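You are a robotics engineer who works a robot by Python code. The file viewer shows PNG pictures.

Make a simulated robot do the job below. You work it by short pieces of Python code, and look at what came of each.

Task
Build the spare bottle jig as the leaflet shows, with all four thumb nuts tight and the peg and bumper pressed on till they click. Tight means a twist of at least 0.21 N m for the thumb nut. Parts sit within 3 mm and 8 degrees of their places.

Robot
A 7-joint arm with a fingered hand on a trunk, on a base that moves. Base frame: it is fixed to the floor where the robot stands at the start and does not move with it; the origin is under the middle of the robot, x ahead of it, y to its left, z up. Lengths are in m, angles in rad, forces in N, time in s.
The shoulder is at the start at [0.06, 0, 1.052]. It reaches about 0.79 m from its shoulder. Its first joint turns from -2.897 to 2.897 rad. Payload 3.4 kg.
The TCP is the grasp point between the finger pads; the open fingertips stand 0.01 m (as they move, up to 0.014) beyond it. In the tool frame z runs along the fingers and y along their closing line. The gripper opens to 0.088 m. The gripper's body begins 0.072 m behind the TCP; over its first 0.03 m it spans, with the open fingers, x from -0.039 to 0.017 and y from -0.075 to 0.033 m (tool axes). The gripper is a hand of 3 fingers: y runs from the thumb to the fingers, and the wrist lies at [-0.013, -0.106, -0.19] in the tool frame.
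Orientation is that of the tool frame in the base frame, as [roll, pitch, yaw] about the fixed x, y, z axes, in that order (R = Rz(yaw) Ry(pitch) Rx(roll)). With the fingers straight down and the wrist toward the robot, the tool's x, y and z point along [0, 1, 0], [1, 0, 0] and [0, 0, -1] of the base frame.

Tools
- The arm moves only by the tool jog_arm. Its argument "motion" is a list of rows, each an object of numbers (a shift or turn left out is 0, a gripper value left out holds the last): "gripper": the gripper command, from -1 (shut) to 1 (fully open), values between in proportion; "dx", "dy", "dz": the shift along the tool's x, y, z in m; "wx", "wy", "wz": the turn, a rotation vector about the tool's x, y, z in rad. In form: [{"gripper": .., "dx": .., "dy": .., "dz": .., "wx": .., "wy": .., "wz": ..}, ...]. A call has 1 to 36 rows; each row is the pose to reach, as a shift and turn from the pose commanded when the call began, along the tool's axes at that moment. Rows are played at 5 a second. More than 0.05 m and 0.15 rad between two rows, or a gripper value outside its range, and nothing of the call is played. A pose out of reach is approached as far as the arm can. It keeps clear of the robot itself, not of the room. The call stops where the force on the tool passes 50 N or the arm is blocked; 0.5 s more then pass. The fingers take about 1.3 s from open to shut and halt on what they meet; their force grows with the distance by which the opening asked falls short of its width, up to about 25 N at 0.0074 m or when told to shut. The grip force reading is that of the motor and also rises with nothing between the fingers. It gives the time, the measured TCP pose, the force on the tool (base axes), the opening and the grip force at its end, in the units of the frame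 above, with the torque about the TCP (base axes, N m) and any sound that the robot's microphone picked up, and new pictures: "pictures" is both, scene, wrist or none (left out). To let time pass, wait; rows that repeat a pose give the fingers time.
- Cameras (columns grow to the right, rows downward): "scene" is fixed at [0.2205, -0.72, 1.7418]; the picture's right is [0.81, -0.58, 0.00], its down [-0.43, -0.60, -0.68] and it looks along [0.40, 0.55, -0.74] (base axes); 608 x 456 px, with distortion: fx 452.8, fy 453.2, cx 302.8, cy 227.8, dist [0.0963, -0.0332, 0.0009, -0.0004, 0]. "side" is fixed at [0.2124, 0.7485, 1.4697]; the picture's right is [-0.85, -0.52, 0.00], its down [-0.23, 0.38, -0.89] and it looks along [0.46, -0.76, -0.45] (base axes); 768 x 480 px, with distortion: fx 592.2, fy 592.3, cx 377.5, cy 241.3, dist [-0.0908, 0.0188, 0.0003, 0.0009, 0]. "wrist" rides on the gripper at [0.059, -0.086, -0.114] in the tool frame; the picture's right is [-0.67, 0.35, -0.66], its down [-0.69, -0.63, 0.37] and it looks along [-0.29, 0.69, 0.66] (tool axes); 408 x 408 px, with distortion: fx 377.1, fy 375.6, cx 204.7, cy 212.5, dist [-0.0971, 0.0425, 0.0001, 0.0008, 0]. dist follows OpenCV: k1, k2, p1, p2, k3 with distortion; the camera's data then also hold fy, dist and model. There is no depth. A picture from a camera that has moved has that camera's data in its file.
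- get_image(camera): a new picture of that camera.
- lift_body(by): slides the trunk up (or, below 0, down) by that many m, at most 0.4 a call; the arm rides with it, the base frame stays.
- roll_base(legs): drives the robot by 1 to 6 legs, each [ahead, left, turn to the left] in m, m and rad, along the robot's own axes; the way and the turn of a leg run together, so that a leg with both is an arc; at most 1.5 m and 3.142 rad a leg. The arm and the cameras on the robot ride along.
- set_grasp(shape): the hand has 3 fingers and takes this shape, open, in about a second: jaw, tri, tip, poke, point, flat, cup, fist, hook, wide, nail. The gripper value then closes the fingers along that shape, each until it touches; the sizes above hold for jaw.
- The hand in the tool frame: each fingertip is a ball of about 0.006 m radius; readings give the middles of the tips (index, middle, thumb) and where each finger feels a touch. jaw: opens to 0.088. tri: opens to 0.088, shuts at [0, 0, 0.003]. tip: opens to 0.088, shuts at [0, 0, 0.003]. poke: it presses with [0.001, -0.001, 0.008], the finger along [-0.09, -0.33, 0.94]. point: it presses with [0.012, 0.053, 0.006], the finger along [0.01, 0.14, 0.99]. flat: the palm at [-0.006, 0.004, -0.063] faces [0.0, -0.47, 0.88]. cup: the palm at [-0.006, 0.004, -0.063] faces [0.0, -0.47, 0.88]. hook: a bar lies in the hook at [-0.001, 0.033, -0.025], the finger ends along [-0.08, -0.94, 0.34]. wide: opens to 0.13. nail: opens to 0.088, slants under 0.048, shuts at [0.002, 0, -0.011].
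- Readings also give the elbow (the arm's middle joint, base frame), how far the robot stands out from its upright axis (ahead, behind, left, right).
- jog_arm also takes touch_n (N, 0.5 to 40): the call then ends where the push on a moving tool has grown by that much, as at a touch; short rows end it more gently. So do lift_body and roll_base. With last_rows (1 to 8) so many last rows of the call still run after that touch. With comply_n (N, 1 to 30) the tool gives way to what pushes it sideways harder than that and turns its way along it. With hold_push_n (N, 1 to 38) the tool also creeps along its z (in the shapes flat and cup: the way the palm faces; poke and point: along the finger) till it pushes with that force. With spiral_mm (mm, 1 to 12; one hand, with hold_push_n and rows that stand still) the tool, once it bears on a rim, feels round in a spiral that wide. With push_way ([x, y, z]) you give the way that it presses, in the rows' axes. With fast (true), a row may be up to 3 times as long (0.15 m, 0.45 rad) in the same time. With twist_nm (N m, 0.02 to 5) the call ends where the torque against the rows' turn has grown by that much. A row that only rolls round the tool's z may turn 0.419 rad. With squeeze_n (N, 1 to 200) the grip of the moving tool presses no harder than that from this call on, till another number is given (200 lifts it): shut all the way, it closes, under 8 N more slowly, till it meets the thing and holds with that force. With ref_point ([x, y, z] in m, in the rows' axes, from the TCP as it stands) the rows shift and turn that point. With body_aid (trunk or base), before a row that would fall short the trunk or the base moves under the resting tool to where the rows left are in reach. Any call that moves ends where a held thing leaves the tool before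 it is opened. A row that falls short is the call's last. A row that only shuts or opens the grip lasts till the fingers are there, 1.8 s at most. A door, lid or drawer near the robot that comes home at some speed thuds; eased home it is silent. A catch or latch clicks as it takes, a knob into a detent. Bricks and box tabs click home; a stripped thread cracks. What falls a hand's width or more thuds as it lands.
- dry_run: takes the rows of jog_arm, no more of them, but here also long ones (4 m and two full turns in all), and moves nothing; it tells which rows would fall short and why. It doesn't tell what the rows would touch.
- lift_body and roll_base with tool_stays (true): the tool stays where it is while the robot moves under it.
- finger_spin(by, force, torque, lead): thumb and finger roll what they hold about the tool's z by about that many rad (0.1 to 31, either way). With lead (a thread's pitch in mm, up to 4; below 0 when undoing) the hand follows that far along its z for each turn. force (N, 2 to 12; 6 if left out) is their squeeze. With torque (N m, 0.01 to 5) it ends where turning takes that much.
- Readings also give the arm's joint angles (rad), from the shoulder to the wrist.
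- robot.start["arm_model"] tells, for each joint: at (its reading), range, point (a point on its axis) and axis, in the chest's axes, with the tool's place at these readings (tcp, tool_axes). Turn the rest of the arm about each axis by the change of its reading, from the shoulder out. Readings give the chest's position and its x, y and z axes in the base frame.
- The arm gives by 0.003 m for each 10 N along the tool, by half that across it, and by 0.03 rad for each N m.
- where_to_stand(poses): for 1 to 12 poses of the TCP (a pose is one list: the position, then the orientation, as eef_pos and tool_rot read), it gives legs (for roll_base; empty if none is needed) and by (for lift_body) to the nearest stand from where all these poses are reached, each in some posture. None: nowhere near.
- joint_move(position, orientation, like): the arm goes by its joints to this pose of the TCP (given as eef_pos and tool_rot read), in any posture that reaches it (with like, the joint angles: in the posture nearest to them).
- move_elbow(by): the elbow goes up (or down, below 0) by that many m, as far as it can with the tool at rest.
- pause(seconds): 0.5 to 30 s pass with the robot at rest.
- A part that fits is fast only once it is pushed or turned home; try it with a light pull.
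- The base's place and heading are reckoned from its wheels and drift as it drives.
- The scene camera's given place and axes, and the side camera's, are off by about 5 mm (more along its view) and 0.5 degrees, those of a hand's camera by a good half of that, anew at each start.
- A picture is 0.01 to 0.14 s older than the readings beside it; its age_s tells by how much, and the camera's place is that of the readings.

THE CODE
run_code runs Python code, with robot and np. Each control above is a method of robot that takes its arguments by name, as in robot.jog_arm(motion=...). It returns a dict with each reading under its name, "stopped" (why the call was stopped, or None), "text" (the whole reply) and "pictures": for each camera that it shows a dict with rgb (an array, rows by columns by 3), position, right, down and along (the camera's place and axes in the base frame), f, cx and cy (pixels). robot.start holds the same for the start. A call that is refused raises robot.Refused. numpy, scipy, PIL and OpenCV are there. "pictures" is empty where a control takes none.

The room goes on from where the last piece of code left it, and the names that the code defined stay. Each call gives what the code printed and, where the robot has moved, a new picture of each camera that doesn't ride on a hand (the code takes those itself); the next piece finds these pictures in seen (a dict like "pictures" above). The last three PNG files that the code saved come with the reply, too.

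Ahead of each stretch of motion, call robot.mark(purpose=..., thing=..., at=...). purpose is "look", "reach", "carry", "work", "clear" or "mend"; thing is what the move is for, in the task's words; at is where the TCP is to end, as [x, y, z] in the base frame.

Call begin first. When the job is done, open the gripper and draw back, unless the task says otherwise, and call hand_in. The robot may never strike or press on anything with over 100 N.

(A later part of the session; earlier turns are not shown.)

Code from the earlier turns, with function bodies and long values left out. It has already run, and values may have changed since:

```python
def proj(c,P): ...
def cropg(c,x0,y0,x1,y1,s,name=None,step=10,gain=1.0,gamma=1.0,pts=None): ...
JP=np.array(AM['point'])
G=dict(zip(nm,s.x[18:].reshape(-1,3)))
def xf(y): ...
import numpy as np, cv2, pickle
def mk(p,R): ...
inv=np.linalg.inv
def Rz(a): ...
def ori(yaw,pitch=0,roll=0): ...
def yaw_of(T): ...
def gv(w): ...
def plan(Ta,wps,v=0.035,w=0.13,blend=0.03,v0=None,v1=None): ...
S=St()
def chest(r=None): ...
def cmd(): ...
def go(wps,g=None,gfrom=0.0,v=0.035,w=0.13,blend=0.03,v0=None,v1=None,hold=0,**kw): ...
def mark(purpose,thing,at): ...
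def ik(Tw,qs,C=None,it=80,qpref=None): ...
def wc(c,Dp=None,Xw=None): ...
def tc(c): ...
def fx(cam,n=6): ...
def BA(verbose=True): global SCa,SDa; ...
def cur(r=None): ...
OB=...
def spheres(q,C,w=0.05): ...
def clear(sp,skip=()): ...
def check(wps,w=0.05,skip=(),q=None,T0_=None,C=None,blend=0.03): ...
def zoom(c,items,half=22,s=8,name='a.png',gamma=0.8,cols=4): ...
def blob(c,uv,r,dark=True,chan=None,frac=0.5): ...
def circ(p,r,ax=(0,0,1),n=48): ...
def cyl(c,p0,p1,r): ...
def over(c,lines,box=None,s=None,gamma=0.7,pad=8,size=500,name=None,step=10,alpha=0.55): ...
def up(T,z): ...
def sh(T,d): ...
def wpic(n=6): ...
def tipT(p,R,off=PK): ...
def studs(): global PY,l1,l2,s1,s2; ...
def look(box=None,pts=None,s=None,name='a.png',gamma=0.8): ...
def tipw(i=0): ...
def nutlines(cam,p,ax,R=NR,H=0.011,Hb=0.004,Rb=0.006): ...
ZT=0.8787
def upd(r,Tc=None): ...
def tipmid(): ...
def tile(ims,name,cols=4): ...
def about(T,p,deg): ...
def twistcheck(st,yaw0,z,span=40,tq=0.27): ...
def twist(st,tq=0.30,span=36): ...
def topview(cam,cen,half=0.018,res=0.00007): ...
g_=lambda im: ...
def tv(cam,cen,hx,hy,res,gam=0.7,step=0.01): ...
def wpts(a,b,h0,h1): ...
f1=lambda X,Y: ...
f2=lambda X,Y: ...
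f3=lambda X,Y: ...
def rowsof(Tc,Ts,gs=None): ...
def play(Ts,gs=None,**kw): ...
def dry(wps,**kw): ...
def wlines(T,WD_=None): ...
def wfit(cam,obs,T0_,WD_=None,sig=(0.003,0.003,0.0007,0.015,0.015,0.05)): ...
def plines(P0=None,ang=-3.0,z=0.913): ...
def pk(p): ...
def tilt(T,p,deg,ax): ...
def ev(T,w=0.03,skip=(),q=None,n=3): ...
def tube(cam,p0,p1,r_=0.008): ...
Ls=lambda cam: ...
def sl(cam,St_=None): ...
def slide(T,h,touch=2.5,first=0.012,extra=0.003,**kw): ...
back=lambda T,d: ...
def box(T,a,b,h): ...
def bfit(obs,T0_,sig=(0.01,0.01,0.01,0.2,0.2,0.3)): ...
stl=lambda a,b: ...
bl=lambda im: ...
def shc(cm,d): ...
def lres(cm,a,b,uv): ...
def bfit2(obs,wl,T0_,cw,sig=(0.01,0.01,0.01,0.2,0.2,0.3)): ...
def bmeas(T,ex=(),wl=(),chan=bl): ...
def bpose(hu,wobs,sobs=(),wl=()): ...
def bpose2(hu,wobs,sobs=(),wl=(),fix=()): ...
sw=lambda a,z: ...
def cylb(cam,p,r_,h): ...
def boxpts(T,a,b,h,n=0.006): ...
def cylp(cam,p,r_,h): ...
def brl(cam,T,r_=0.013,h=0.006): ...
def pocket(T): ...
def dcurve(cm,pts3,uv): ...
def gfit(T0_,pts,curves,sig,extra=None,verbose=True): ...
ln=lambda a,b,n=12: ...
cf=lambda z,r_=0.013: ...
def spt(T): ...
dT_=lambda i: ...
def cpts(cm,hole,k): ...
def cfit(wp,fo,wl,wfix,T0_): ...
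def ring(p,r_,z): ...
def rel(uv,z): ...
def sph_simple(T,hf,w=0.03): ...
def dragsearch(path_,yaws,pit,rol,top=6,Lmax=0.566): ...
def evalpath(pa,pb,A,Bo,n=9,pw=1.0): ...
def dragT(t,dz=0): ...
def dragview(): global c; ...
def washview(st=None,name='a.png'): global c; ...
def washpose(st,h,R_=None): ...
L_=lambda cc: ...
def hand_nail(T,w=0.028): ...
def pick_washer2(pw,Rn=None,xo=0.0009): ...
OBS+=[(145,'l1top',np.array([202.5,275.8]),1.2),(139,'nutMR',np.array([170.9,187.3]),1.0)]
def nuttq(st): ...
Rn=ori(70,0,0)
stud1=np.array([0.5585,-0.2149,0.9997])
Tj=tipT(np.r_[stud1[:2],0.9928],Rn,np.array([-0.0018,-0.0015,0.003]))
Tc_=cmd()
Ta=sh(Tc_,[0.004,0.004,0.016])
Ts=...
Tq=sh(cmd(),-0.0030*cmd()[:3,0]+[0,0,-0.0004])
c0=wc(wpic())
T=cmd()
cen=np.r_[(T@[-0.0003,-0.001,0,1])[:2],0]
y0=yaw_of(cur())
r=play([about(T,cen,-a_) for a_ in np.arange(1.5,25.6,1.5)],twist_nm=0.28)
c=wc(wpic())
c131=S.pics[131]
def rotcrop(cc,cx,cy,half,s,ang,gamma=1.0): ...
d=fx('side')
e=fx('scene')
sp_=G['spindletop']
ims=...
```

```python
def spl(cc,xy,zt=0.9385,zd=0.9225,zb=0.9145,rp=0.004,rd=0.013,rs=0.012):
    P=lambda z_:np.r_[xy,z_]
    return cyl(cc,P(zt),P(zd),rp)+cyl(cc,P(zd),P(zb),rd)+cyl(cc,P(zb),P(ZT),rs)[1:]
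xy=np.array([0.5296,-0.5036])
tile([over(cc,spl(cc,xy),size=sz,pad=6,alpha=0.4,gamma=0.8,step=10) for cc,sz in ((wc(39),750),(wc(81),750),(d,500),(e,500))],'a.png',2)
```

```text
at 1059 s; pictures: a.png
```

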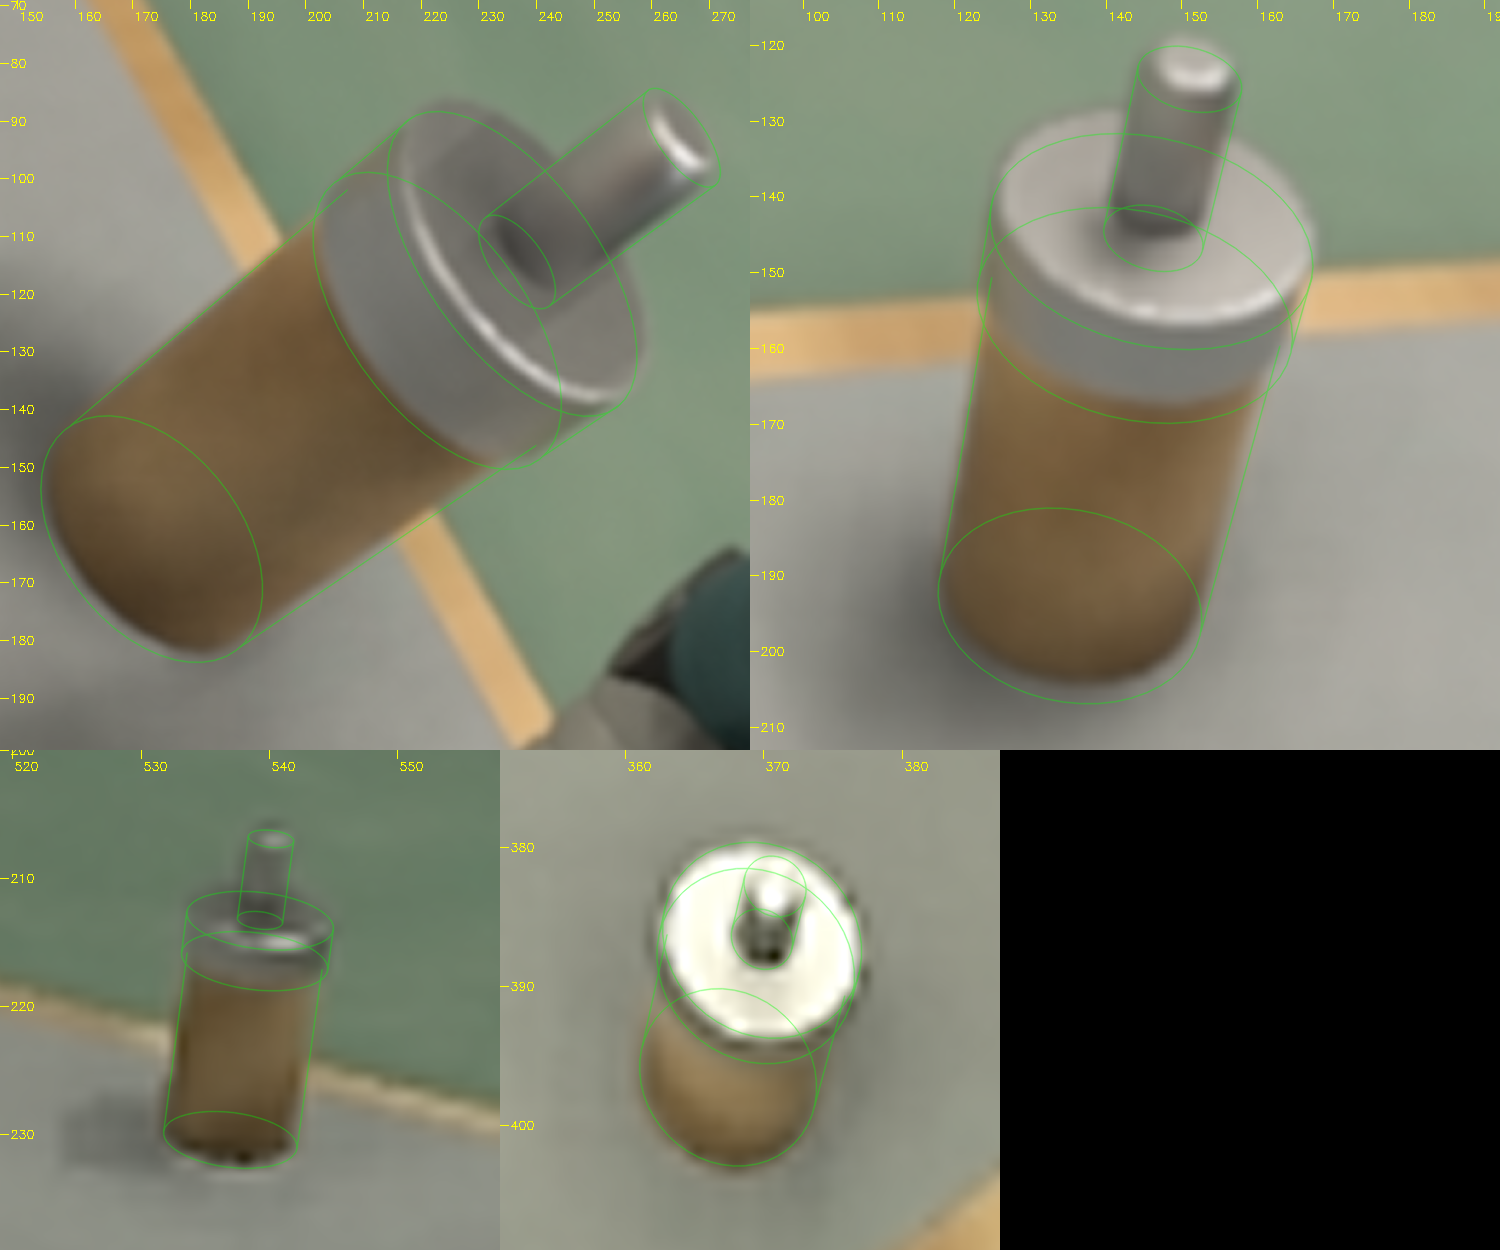

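```python
OB['nutL1']=np.concatenate([circ([0.5586,-0.2149,z_],0.013,n=16) for z_ in (0.9985,0.99)])
spc=np.array([0.5296,-0.5036,0.9193]); JS=np.array([-0.0012,-0.001,0.0048])   # disc centre in the tool frame
for yw in (60,75,90):
    Ts_=tipT(spc,ori(yw,0,0),JS); print(yw,ev(Ts_,0.042,skip=('spindle',)))
Ts_=tipT(spc,ori(80,0,0),JS); dry([up(cmd(),0.03),up(Ts_,0.06),Ts_])
AX=np.array([np.sin(np.radians(3.05)),np.cos(np.radians(3.05)),0]); CB=np.array([0.6035,-0.2172,0.9640])   # bore axis (toward the cradle) and centre
def insR(phi):
    z_=-AX; xh=np.cross(AX,[0,0,1.]); y_=np.cos(np.radians(phi))*xh-np.sin(np.radians(phi))*np.array([0,0,1.]); return np.c_[np.cross(y_,z_),y_,z_]
C3=chest().copy(); C3[:3,3]+=[0.029,0.635,0]
for phi in (45,60,75,90,105):
    for dd in (0.06,0.0165):
        Tq=tipT(CB+dd*AX,insR(phi),JS); q=np.array([0.3,0.5,0.0,1.8,0,0.8,0.5])
        for k in range(6): q,er=ik(Tq,q,C3,40)
        print(phi,dd,round(er,4),q.round(2),clear(spheres(q,C3,0.026),('housing','spindle'))[:3])
```

```text
60 e0.0000 L0.294 q[0.3, 0.04, -0.12, 2.32, 0.86, 0.93, -2.09] [(0.061, 'table', 'finger'), (0.16, 'post', 'knuckle'), (0.161, 'bump', 'finger')]
75 e0.0000 L0.320 q[0.32, 0.13, -0.08, 2.21, 0.75, 1.07, -2.22] [(0.061, 'table', 'finger'), (0.158, 'bump', 'finger'), (0.165, 'post', 'knuckle')]
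90 e0.0000 L0.345 q[0.33, 0.22, -0.04, 2.11, 0.65, 1.19, -2.34] [(0.061, 'table', 'finger'), (0.157, 'post', 'flange'), (0.159, 'bump', 'finger')]
every row is in reach
fingertips at the last pose, as now bent (base frame): [[0.531, -0.491, 0.921], [0.545, -0.495, 0.922], [0.531, -0.523, 0.922]]
45 0.06 0.0 [-0.04  0.37 -0.41  2.23 -2.04  0.66  0.42] [(0.012, 'cradle', 'knuckle'), (0.048, 's2', 'knuckle'), (0.048, 'table', 'finger')]
45 0.0165 0.0 [ 0.05  0.42 -0.46  2.16 -2.18  0.57  0.49] [(0.034, 'cradle', 'flange'), (0.034, 'nutL1', 'thumb'), (0.038, 'l2', 'finger')]
60 0.06 0.0 [ 0.06  0.37 -0.29  2.13 -1.68  0.66 -0.14] [(0.01, 'cradle', 'knuckle'), (0.043, 'table', 'finger'), (0.049, 's2', 'knuckle')]
60 0.0165 0.0 [ 0.13  0.42 -0.35  2.06 -1.75  0.56 -0.14] [(0.036, 'nutL1', 'thumb'), (0.038, 'cradle', 'palm'), (0.041, 'l2', 'finger')]
75 0.06 0.0 [ 0.16  0.41 -0.16  2.02 -1.39  0.77 -0.62] [(0.009, 'cradle', 'knuckle'), (0.04, 'table', 'finger'), (0.051, 's2', 'knuckle')]
75 0.0165 0.0 [ 0.24  0.45 -0.2   1.95 -1.42  0.68 -0.67] [(0.039, 'cradle', 'palm'), (0.039, 'nutL1', 'thumb'), (0.04, 'table', 'finger')]
90 0.06 0.0 [ 0.24  0.48 -0.05  1.9  -1.22  0.93 -0.97] [(0.009, 'cradle', 'knuckle'), (0.039, 'table', 'finger'), (0.05, 's2', 'palm')]
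90 0.0165 0.0 [ 0.31  0.52 -0.1   1.83 -1.24  0.86 -1.04] [(0.038, 'cradle', 'palm'), (0.039, 'table', 'finger'), (0.043, 'nutL1', 'thumb')]
105 0.06 0.0 [ 0.28  0.57  0.01  1.77 -1.13  1.12 -1.25] [(0.009, 'cradle', 'knuckle'), (0.04, 'table', 'finger'), (0.048, 's2', 'palm')]
105 0.0165 0.0 [ 0.34  0.61 -0.03  1.7  -1.15  1.05 -1.31] [(0.035, 'prop', 'flange'), (0.036, 'cradle', 'palm'), (0.04, 'table', 'finger')]
at 1059 s; pictures: scene, side
```

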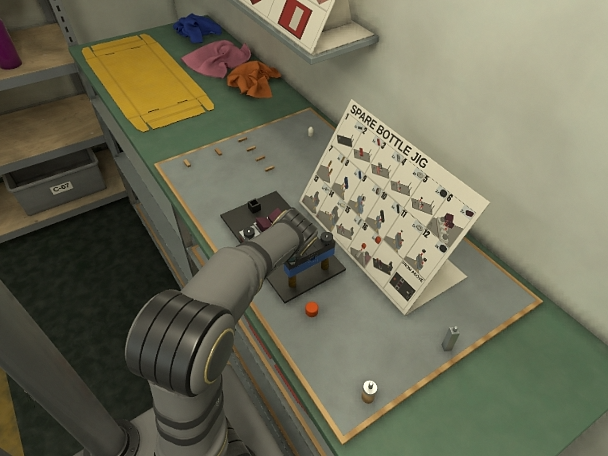

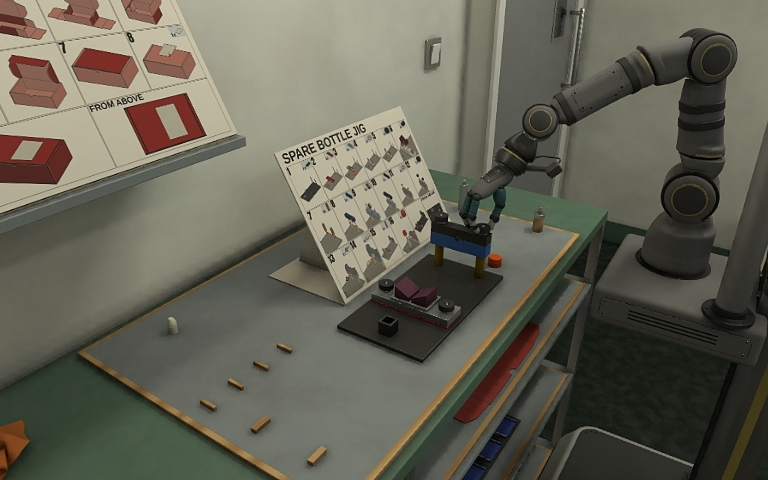

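```python
Rn=ori(75,0,0); Ts_=tipT(spc,Rn,JS)
Tc_=cmd(); mark('clear','thumb nut',up(Tc_,0.03))
r=play([Tc_]*3,[gv(0.042)]*3,squeeze_n=10)
wps=[up(Tc_,0.026),mk([0.552,-0.30,1.02],ori(58,0,0)),up(Ts_,0.055),up(Ts_,0.017)]
check(wps,0.042,skip=('spindle',),blend=0.04)
mark('reach','spindle',Ts_)
r=go(wps,v=0.03,v0=0.008,v1=0.004,blend=0.04)
c=wc(wpic()); d=fx('side'); xy=spc[:2]
def spl(cc,xy,zt=0.9388,zd=0.9238,zb=0.9148,rp=0.0039,rd=0.013,rs=0.0117):
    P=lambda z_:np.r_[xy,z_]
    return cyl(cc,P(zt),P(zd),rp)+cyl(cc,P(zd),P(zb),rd)+cyl(cc,P(zb),P(ZT),rs)[1:]
tile([over(c,spl(c,xy),size=800,pad=10,alpha=0.4,gamma=0.8),over(d,spl(d,xy)+[circ(tipw(i),0.006,d['along']) for i in range(3)],size=500,pad=10,alpha=0.4,gamma=0.8)],'a.png')
```

```text
t1060.3 p [ 0.5593 -0.2146  0.996 ] yaw49.8 z [-0.003  0.005 -1.   ] F [0.5, 0.0, -0.3] M [0.0, 0.0, 0.0] w 0.0421 gf 0.0 q [-0.09, 0.0, 0.51, 2.1, 0.45, 0.45, -0.66] stop: - {'mean force': [-0.01, -0.72, 0.41]}
   meas-cmd mm [-0.1  0.6  0.2] deg 0.11 spread 0.5
rows 13 ikerr 0.0000 q [ 0.27  0.09 -0.13  2.2   0.73  1.12 -2.18] [(0.032, 'nutL1', 'thumb', 0), (0.034, 'l1', 'thumb', 0), (0.042, 'housing', 'finger', 0), (0.058, 'nutL2', 'finger', 0)]
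t1064.4 p [ 0.5279 -0.5024  0.9417] yaw74.7 z [-0.    -0.004 -1.   ] F [0.7, 0.1, -0.7] M [0.01, 0.01, -0.04] w 0.0421 gf 0.2 q [0.24, 0.09, -0.16, 2.2, 0.74, 1.12, -2.17] stop: - {}
   meas-cmd mm [-0.8 -0.1  0.6] deg 0.35 spread 0.6
pic 167
at 1064 s; pictures: scene, side, a.png
```

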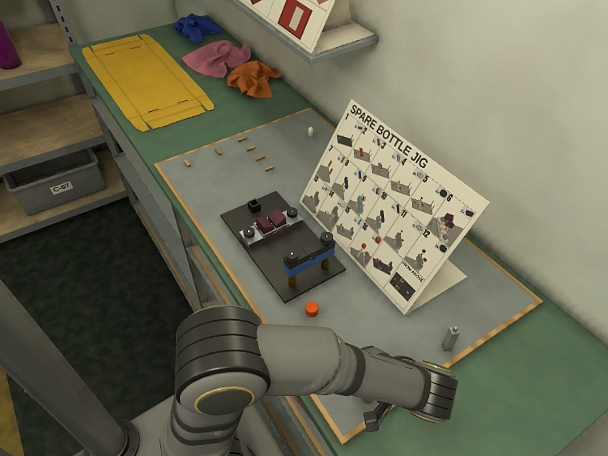

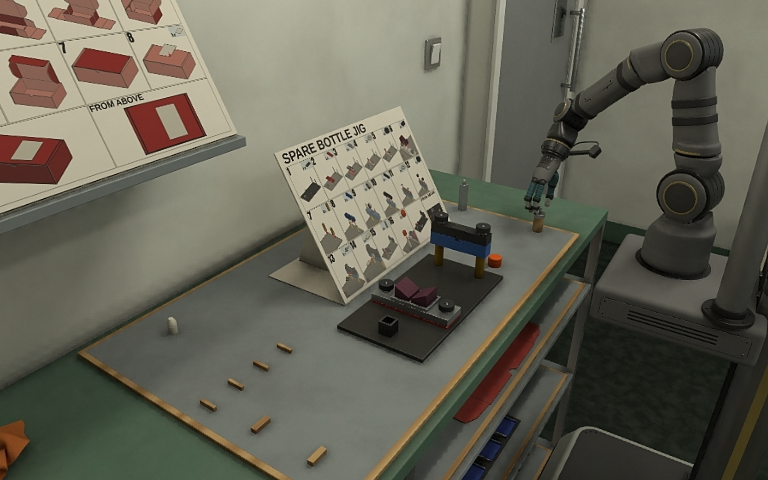

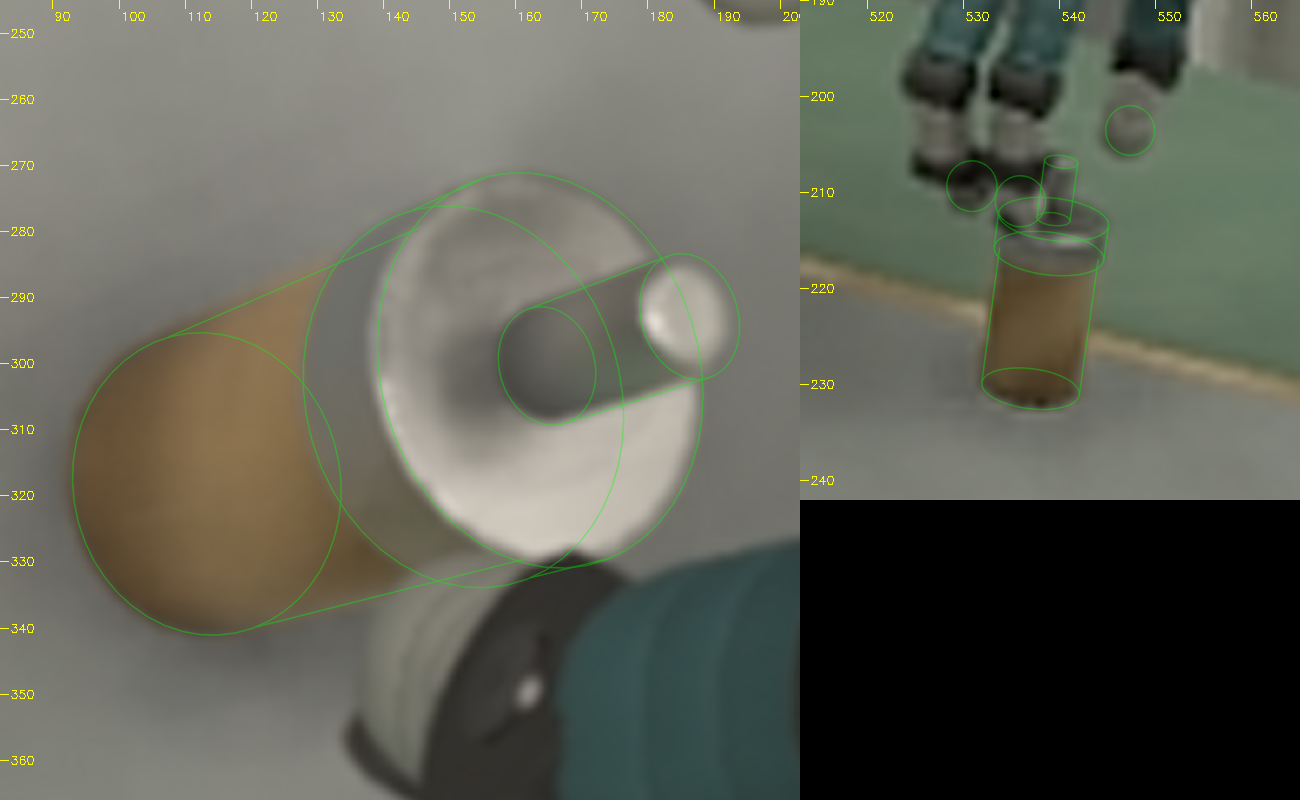

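```python
JS=np.array([-0.0012,-0.0006,0.0040]); spc=np.array([0.5292,-0.5038,0.9193])
T=cur(); Tg=sh(cmd(),spc-(T@np.r_[JS,1])[:3])
r=go([Tg],v=0.006,v0=0.005,v1=0.003)
r=play([cmd()]*3,[gv(0.031),-1,-1],squeeze_n=13); print(r['fingertips'],r.get('touch'))
c=wc(wpic()); d=fx('side'); xy=spc[:2]
tile([over(c,spl(c,xy),size=800,pad=10,alpha=0.4,gamma=0.8),over(d,spl(d,xy)+[circ(tipw(i),0.006,d['along']) for i in range(3)],size=500,pad=10,alpha=0.4,gamma=0.8)],'a.png')
```

```text
t1065.7 p [ 0.5293 -0.5029  0.9232] yaw74.7 z [ 0.    -0.004 -1.   ] F [-0.1, 0.4, -0.3] M [0.02, 0.0, 0.02] w 0.0421 gf 0.2 q [0.25, 0.14, -0.16, 2.21, 0.76, 1.07, -2.22] stop: - {}
   meas-cmd mm [ 0.3 -0.   0.6] deg 0.36 spread 0.6
t1067.8 p [ 0.53   -0.5026  0.9228] yaw74.8 z [ 0.001 -0.004 -1.   ] F [-0.7, -1.6, 2.7] M [0.01, 0.03, -0.01] w 0.0232 gf 13.3 q [0.25, 0.14, -0.16, 2.22, 0.76, 1.07, -2.22] stop: - {'mean force': [-0.55, -0.67, 0.36], 'touch': [[0.0043, 0.012, 0.0037], [-0.008, 0.0126, 0.0024], [0.0002, -0.0134, 0.003]]}
   meas-cmd mm [0.9 0.1 0.2] deg 0.34 spread 0.3
[[0.005, 0.0152, 0.0027], [-0.0089, 0.016, 0.0018], [0.0002, -0.0164, 0.0023]] [[0.0043, 0.012, 0.0037], [-0.008, 0.0126, 0.0024], [0.0002, -0.0134, 0.003]]
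pic 168
at 1068 s; pictures: scene, side, a.png
```

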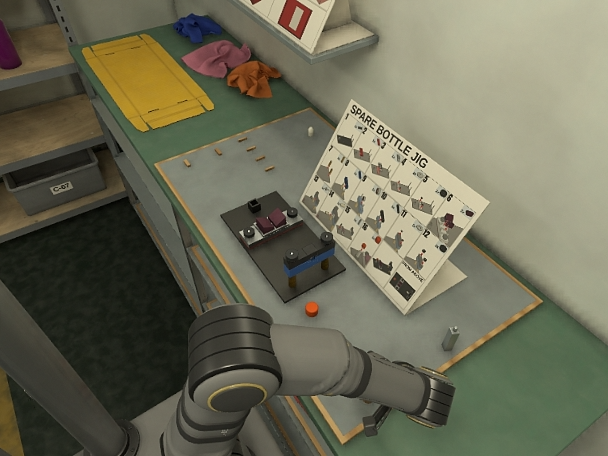

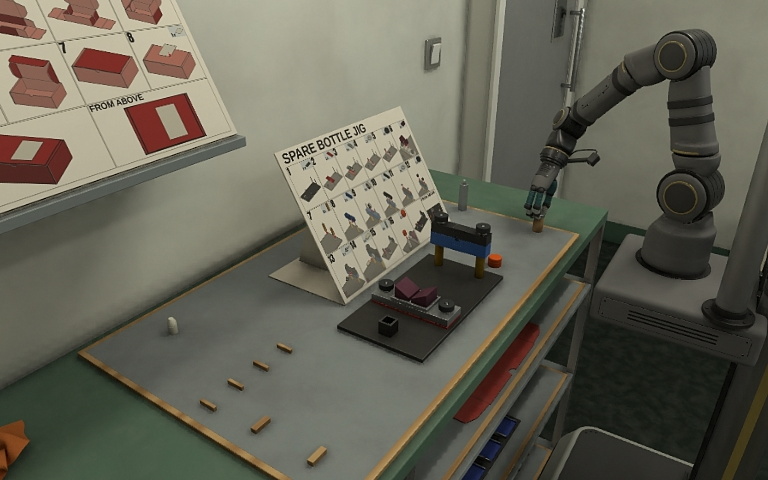

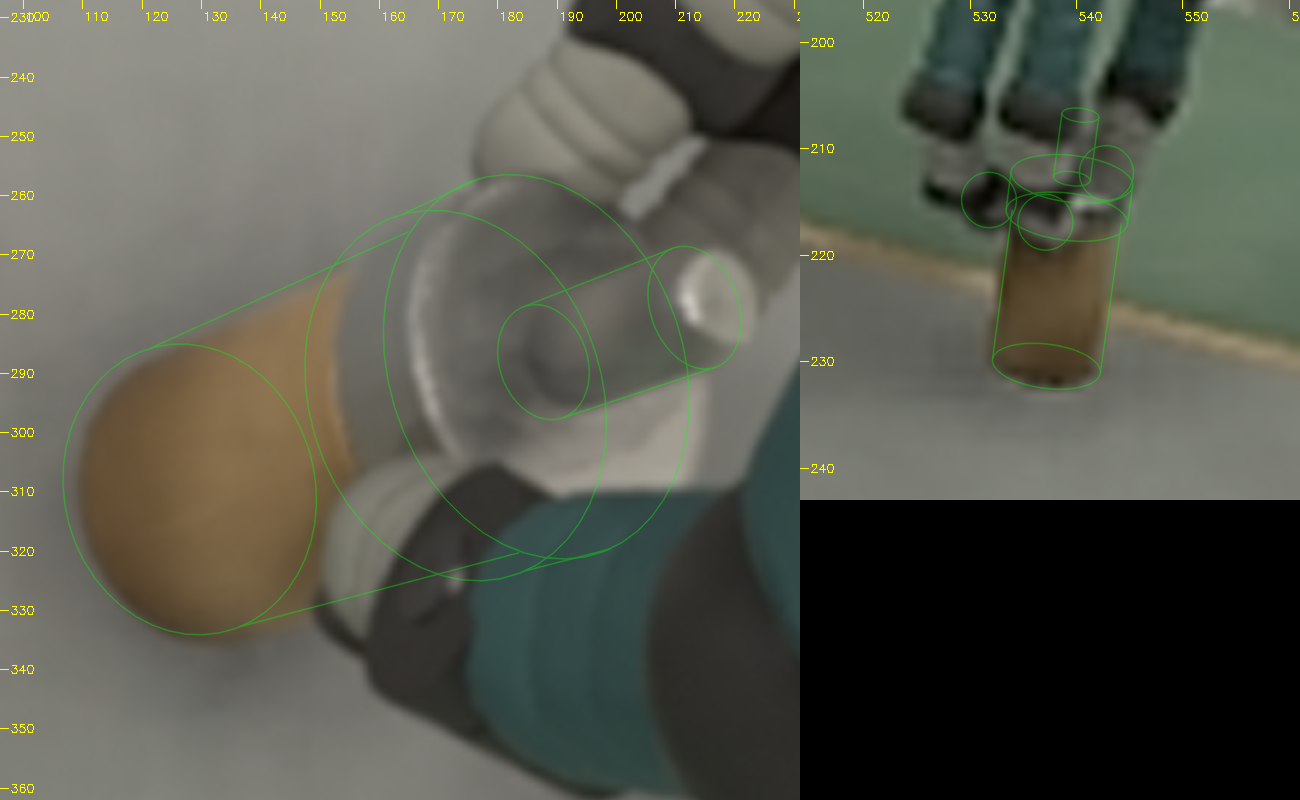

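```python
mark('carry','spindle',[0.6045,-0.197,0.964])
Tc_=cmd(); zs=[0.002,0.005,0.009,0.014,0.019,0.024,0.029,0.034,0.039,0.044,0.049]
r=play([up(Tc_,z_) for z_ in zs],touch_n=6)
c=wc(wpic()); d=fx('side')
tile([cropg(c,50,220,250,420,4.2,None,step=20,gamma=0.8),cropg(d,510,170,570,240,12,None,step=10,gamma=0.8)],'a.png')
```

```text
t1070.6 p [ 0.5298 -0.5015  0.9712] yaw74.7 z [ 0.    -0.004 -1.   ] F [-0.3, 0.3, -0.1] M [-0.01, -0.03, -0.02] w 0.0225 gf 12.9 q [0.24, 0.02, -0.16, 2.16, 0.7, 1.18, -2.09] stop: - {'touch': [[0.0045, 0.0121, 0.0035], [-0.0072, 0.0116, 0.0018], [0.0003, -0.0116, 0.0016]]}
   meas-cmd mm [ 0.7  1.3 -0.3] deg 0.36 spread 0.6
pic 169
at 1071 s; pictures: scene, side, a.png
```

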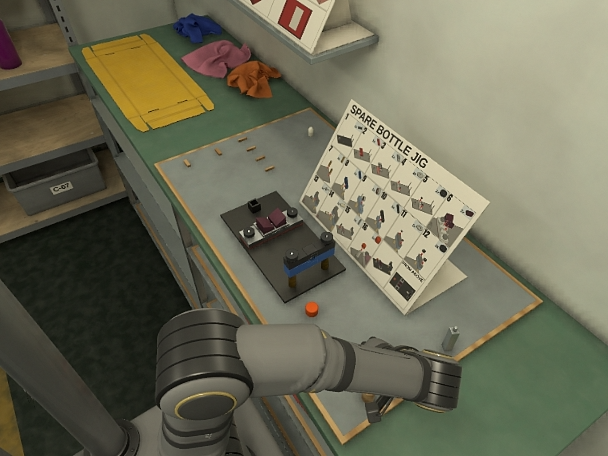

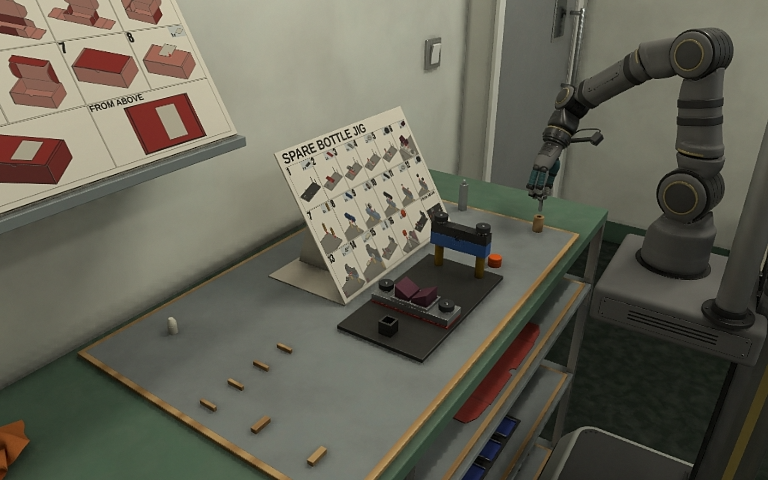

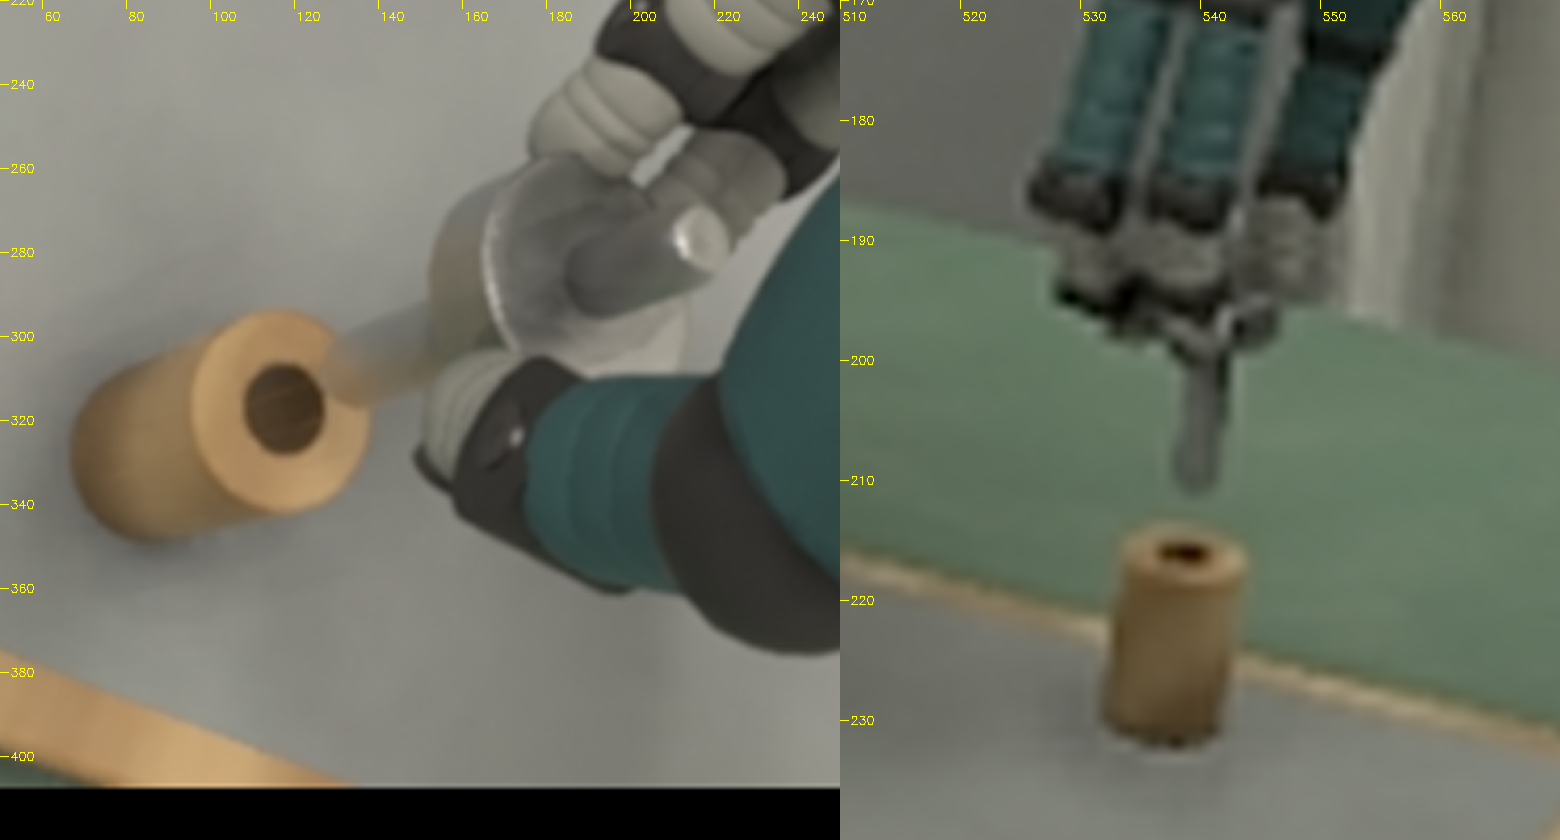

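```python
OB['spindle']=np.concatenate([circ([0.5294,-0.5036,z_],0.012,n=12) for z_ in (0.915,0.90)])
Tso=tipT(CB+0.075*AX+[0,0,0.105],insR(85),JS); Tpre=sh(Tso,[-0.029,-0.635,0])
Tc_=cmd(); wps=[sh(Tc_,[0.004,-0.01,0.035]),Tpre]
check(wps,0.026,blend=0.04); dry(wps,blend=0.04)
xy=np.array(S.r['robot x, y, heading']); ch=chest(); hd=np.arctan2(ch[1,0],ch[0,0]); print(ch[:3,3],np.degrees(hd))
tgt=np.array([xf(0.160)-0.2545,0.160]); dl=Rz(-np.degrees(hd))[:2,:2]@(tgt-ch[:2,3]); print(tgt,dl, xf(ch[1,3])-ch[0,3])
```

```text
rows 16 ikerr 0.0000 q [ 0.11  0.22 -0.16  1.87 -1.06  1.01 -1.19] [(0.087, 'spindle', 'finger', 0), (0.121, 'table', 'finger', 0), (0.168, 'post', 'finger', 4), (0.193, 'bump', 'finger', 0)]
every row is in reach
fingertips at the last pose, as now bent (base frame): [[0.574, -0.781, 1.053], [0.588, -0.782, 1.053], [0.576, -0.781, 1.085]]
[ 0.17   -0.4723  1.0527] -2.1462927263459837
[0.1975 0.16  ] [0.0038 0.6329] 0.25440376334451015
at 1071 s; pictures: scene, side
```

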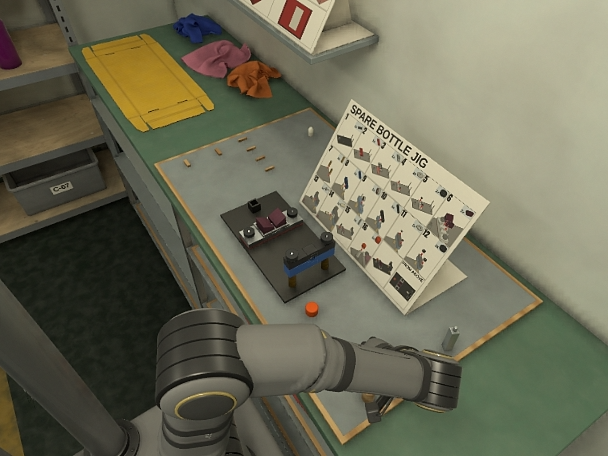

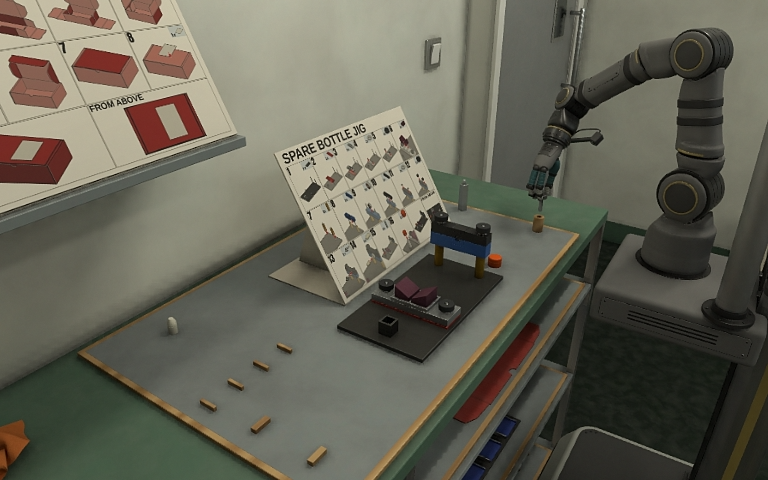

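```python
r=go(wps,v=0.03,w=0.11,v0=0.008,v1=0.008,blend=0.04)
c=wc(wpic()); print(r['fingertips'],r.get('touch'))
cropg(c,100,230,250,380,5,'b.png',step=20,gamma=0.8)
if not r['stopped']:
    r=robot.roll_base(legs=[[0.003,0.633,0.0]]); print(r['stopped'],r['robot x, y, heading'])
    S.stand+=1; S.Dp[S.stand]=S.Dp[S.stand-1].copy(); S.off=None; upd(r)
    SH=(chest()@np.r_[JP[1],1])[:3]; print('SH',SH)
    names_=['l2top','l1top','c_nr','c_fr','bump','posttop','leafBR']
    c=look(pts=np.array([G[k] for k in names_])); print({k:proj(c,G[k])[0].round(1) for k in names_})
```

```text
t1075.0 p [ 0.578  -0.7725  1.0666] yaw-3.3 z [-0.052 -0.999  0.   ] F [0.0, 0.3, 0.1] M [0.0, -0.02, -0.01] w 0.0211 gf 13.0 q [0.1, 0.23, -0.17, 1.87, -1.05, 1.01, -1.19] stop: - {'touch': [[0.0046, 0.0119, 0.0031], [-0.0064, 0.0125, 0.0025], [-0.0003, -0.0117, 0.0029]]}
   meas-cmd mm [ 0.4  0.8 -1.7] deg 0.07 spread 0.7
pic 170
[[0.005, 0.0152, 0.0027], [-0.0095, 0.0162, 0.0033], [-0.0007, -0.0159, 0.0023]] [[0.0046, 0.0119, 0.0031], [-0.0064, 0.0125, 0.0025], [-0.0003, -0.0117, 0.0029]]
None [0.2078, 0.1417, -0.061]
t1078.5 p [ 0.5965 -0.1611  1.0674] yaw-3.9 z [-0.065 -0.998  0.   ] F [-0.8, -0.5, -0.3] M [0.0, -0.02, -0.03] w 0.0225 gf 13.2 q [0.1, 0.23, -0.17, 1.87, -1.05, 1.01, -1.19] stop: - {'touch': [[0.0048, 0.0126, 0.0028], [-0.0059, 0.0118, 0.0022], [0.0007, -0.0113, 0.0018]]}
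   meas-cmd mm [ 0.7 -0.8 -0.7] deg 0.04 spread 1.1
SH [0.2522 0.1414 1.0534]
pic 171
{'l2top': array([228.6, 269.2]), 'l1top': array([122.5, 181.8]), 'c_nr': array([126.9,  80. ]), 'c_fr': array([264.7, 209.1]), 'bump': array([129.3, 148.7]), 'posttop': array([133.8, 344.1]), 'leafBR': array([184.4, 272.4])}
at 1079 s; pictures: scene, side, b.png, a.png
```

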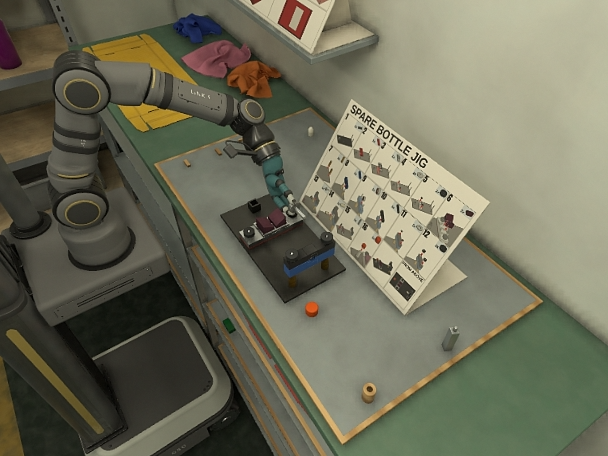

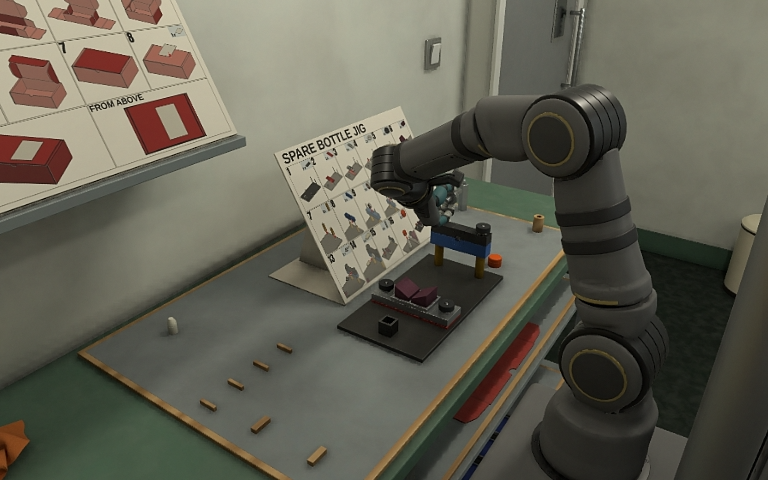

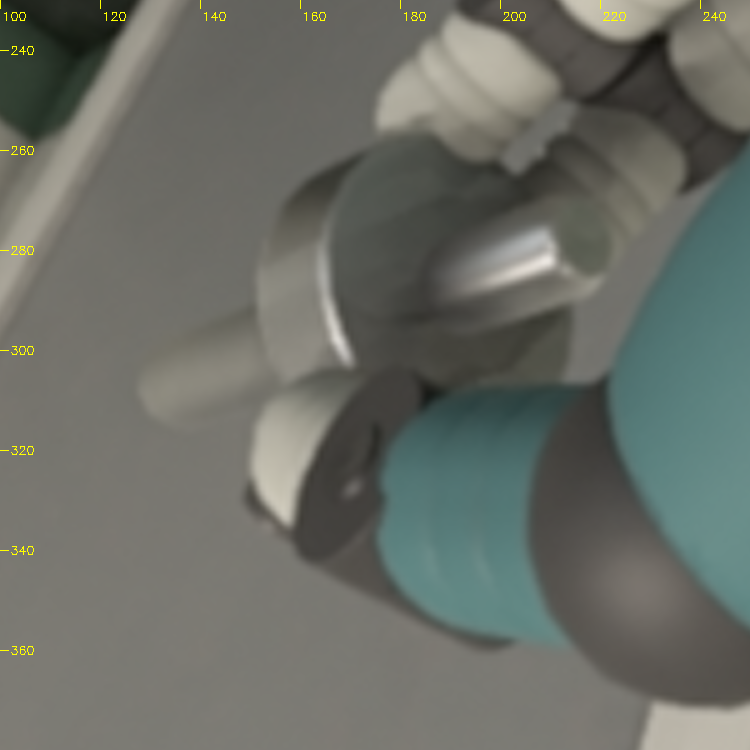

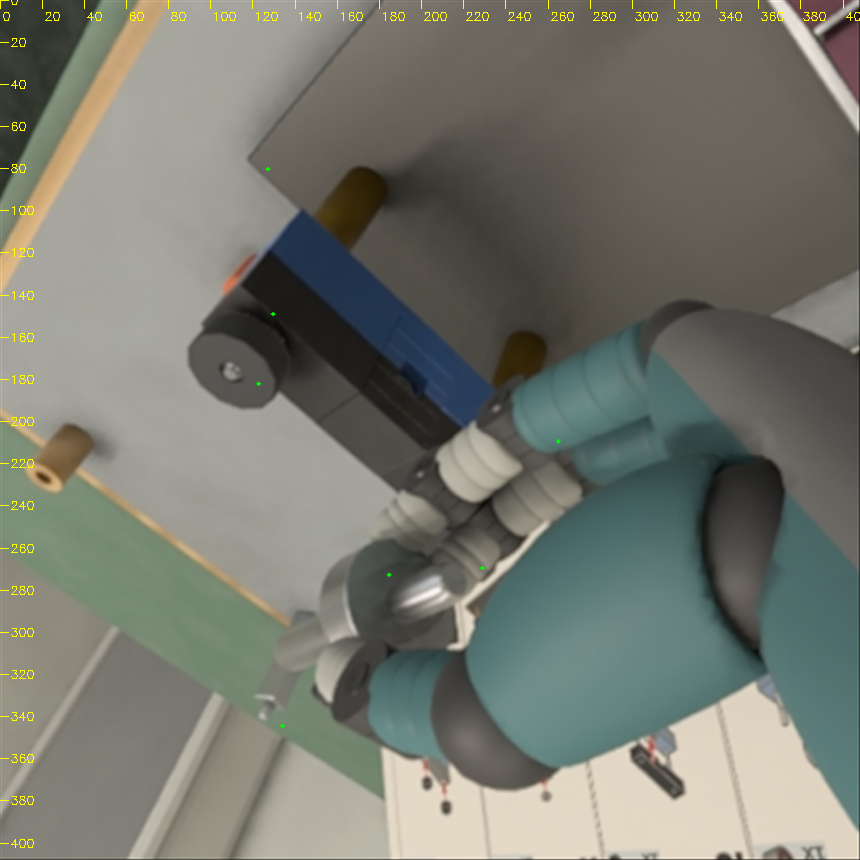

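```python
zoom(c,[('l1top',(109.3,176.3)),('c_nr',(117.6,75.2)),('posttop',(124.5,338.8)),('stand',blob(c,(20.5,226.5),6)[0]),('notch',(196,180)),('leaf',(183,375)),('bar',(400,30))],half=16,s=12,cols=4)
print(blob(c,(20.5,226.5),6))
d=fx('side'); e=fx('scene')
tile([cropg(e,262,180,312,230,12,None,step=10,gamma=0.8,pts=proj(e,np.array([tipw(i) for i in range(3)]))),cropg(d,420,170,480,230,10,None,step=10,gamma=0.8,pts=proj(d,np.array([tipw(i) for i in range(3)])))],'b.png')
```

```text
(array([ 20.412 , 226.4339]), array([2.9193, 7.0795]))
at 1079 s; pictures: a.png, b.png
```

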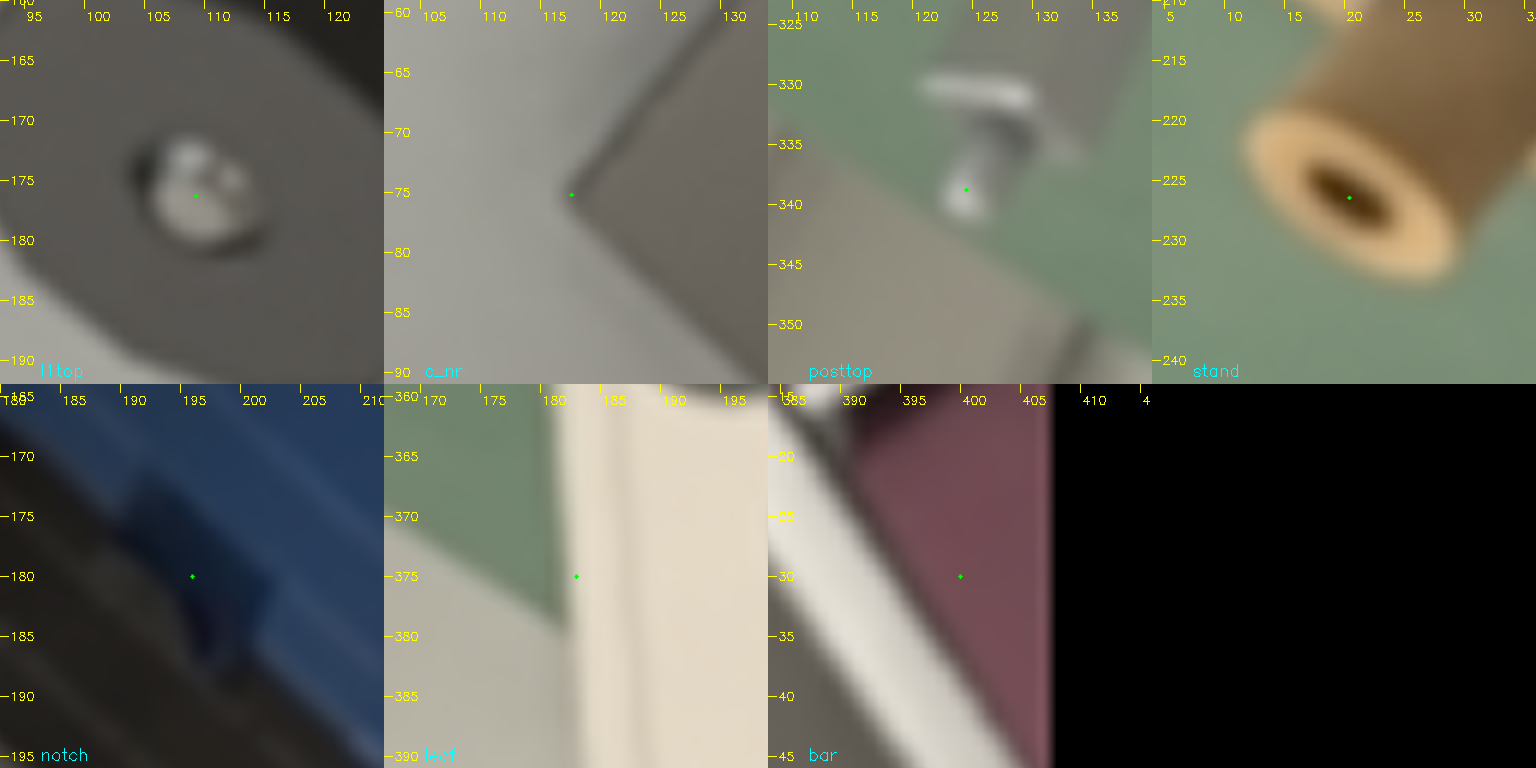

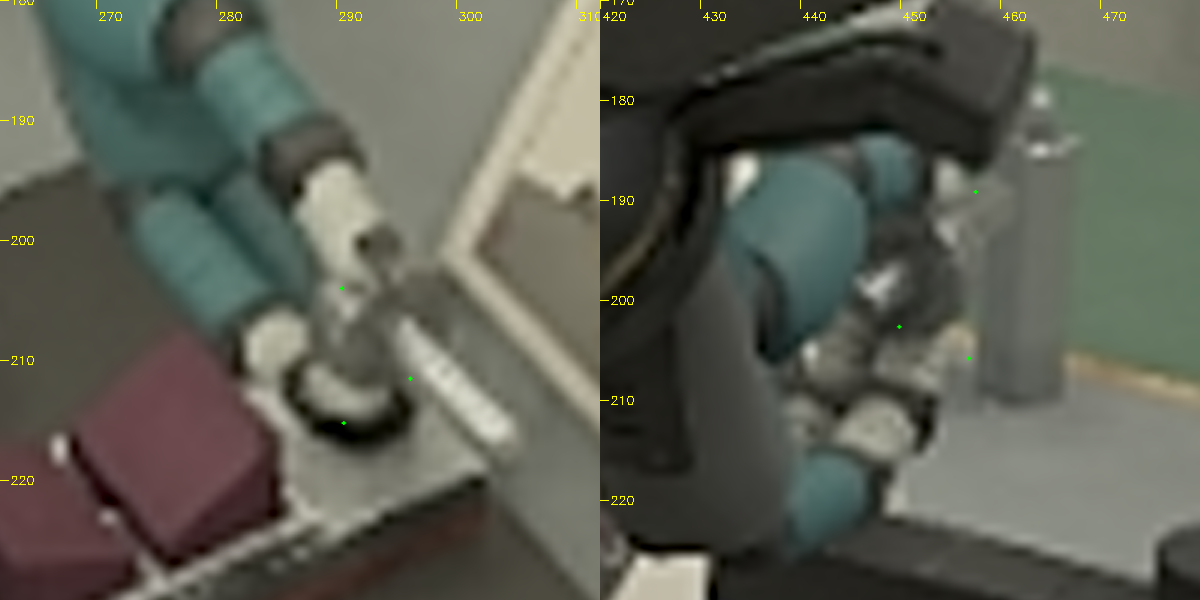

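```python
G['standtop']=np.array([0.5294,-0.5036,0.9148])
OBS+=[(171,'l1top',np.array([108.8,177.3]),0.8),(171,'c_nr',np.array([117.6,76.2]),0.8),(171,'posttop',np.array([124.3,340.4]),0.8),(171,'standtop',np.array([20.4,226.5]),0.6),
      (169,'standtop',blob(S.pics[169],(117.7,317.5),22)[0],1.2),('S','standtop',blob(e,(369.5,389.5),4)[0],0.4),('D','standtop',blob(d,(538.7,216),3.5)[0],0.4)]
print(OBS[-3:])
BA(); studs(); SH=(chest()@np.r_[JP[1],1])[:3]; print(SH,G['l1top'],G['l2top'],G['standtop'],cur()[:3,3])
c=wc(171); print([(k,(proj(c,G[k])[0]-uv).round(1)) for i_,k,uv,sg in OBS if i_==171])
def spin_lines(cc,Tsp,Ls=0.0345):
    P=lambda z_:(Tsp@[0,0,z_,1])[:3]
    return cyl(cc,P(-0.0195),P(-0.0045),0.0039)+cyl(cc,P(-0.0045),P(0.0045),0.013)+cyl(cc,P(0.0045),P(0.0045+Ls),0.004)
Tsp=mk([-0.0015,-0.0003,0.0030],np.eye(3))
T=cur(); Wsp=T@Tsp
tile([over(tc(170),spin_lines(tc(170),Tsp),size=800,pad=8,alpha=0.4,gamma=0.8),over(e,spin_lines(e,Wsp),size=500,pad=6,alpha=0.4,gamma=0.8),over(d,spin_lines(d,Wsp),size=300,pad=6,alpha=0.4,gamma=0.8)],'a.png')
```

```text
[(169, 'standtop', array([117.7127, 317.2196]), 1.2), ('S', 'standtop', array([369.2542, 388.6704]), 0.4), ('D', 'standtop', array([538.7862, 216.0843]), 0.4)]
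  big D shimC1 [-0.1 -1.4]
  big 2 greyh1 [-0.1  1.3]
  big 10 greyh1 [ 0.1 -1.8]
cost 73.1 Xw [ 0.0009 -0.0029  0.0013 -0.004   0.0012  0.0042] D [-0.0035  0.0105  0.0291]
[0.2539 0.1407 1.0534] [ 0.558  -0.215   0.9997] [ 0.6485 -0.2195  0.9994] [ 0.5297 -0.504   0.9149] [ 0.603  -0.1562  1.0674]
[('l1top', array([ 0.2, -0.1])), ('c_nr', array([-0.2, -0.1])), ('posttop', array([-0.1,  0. ])), ('standtop', array([0. , 0.2]))]
at 1079 s; pictures: a.png
```

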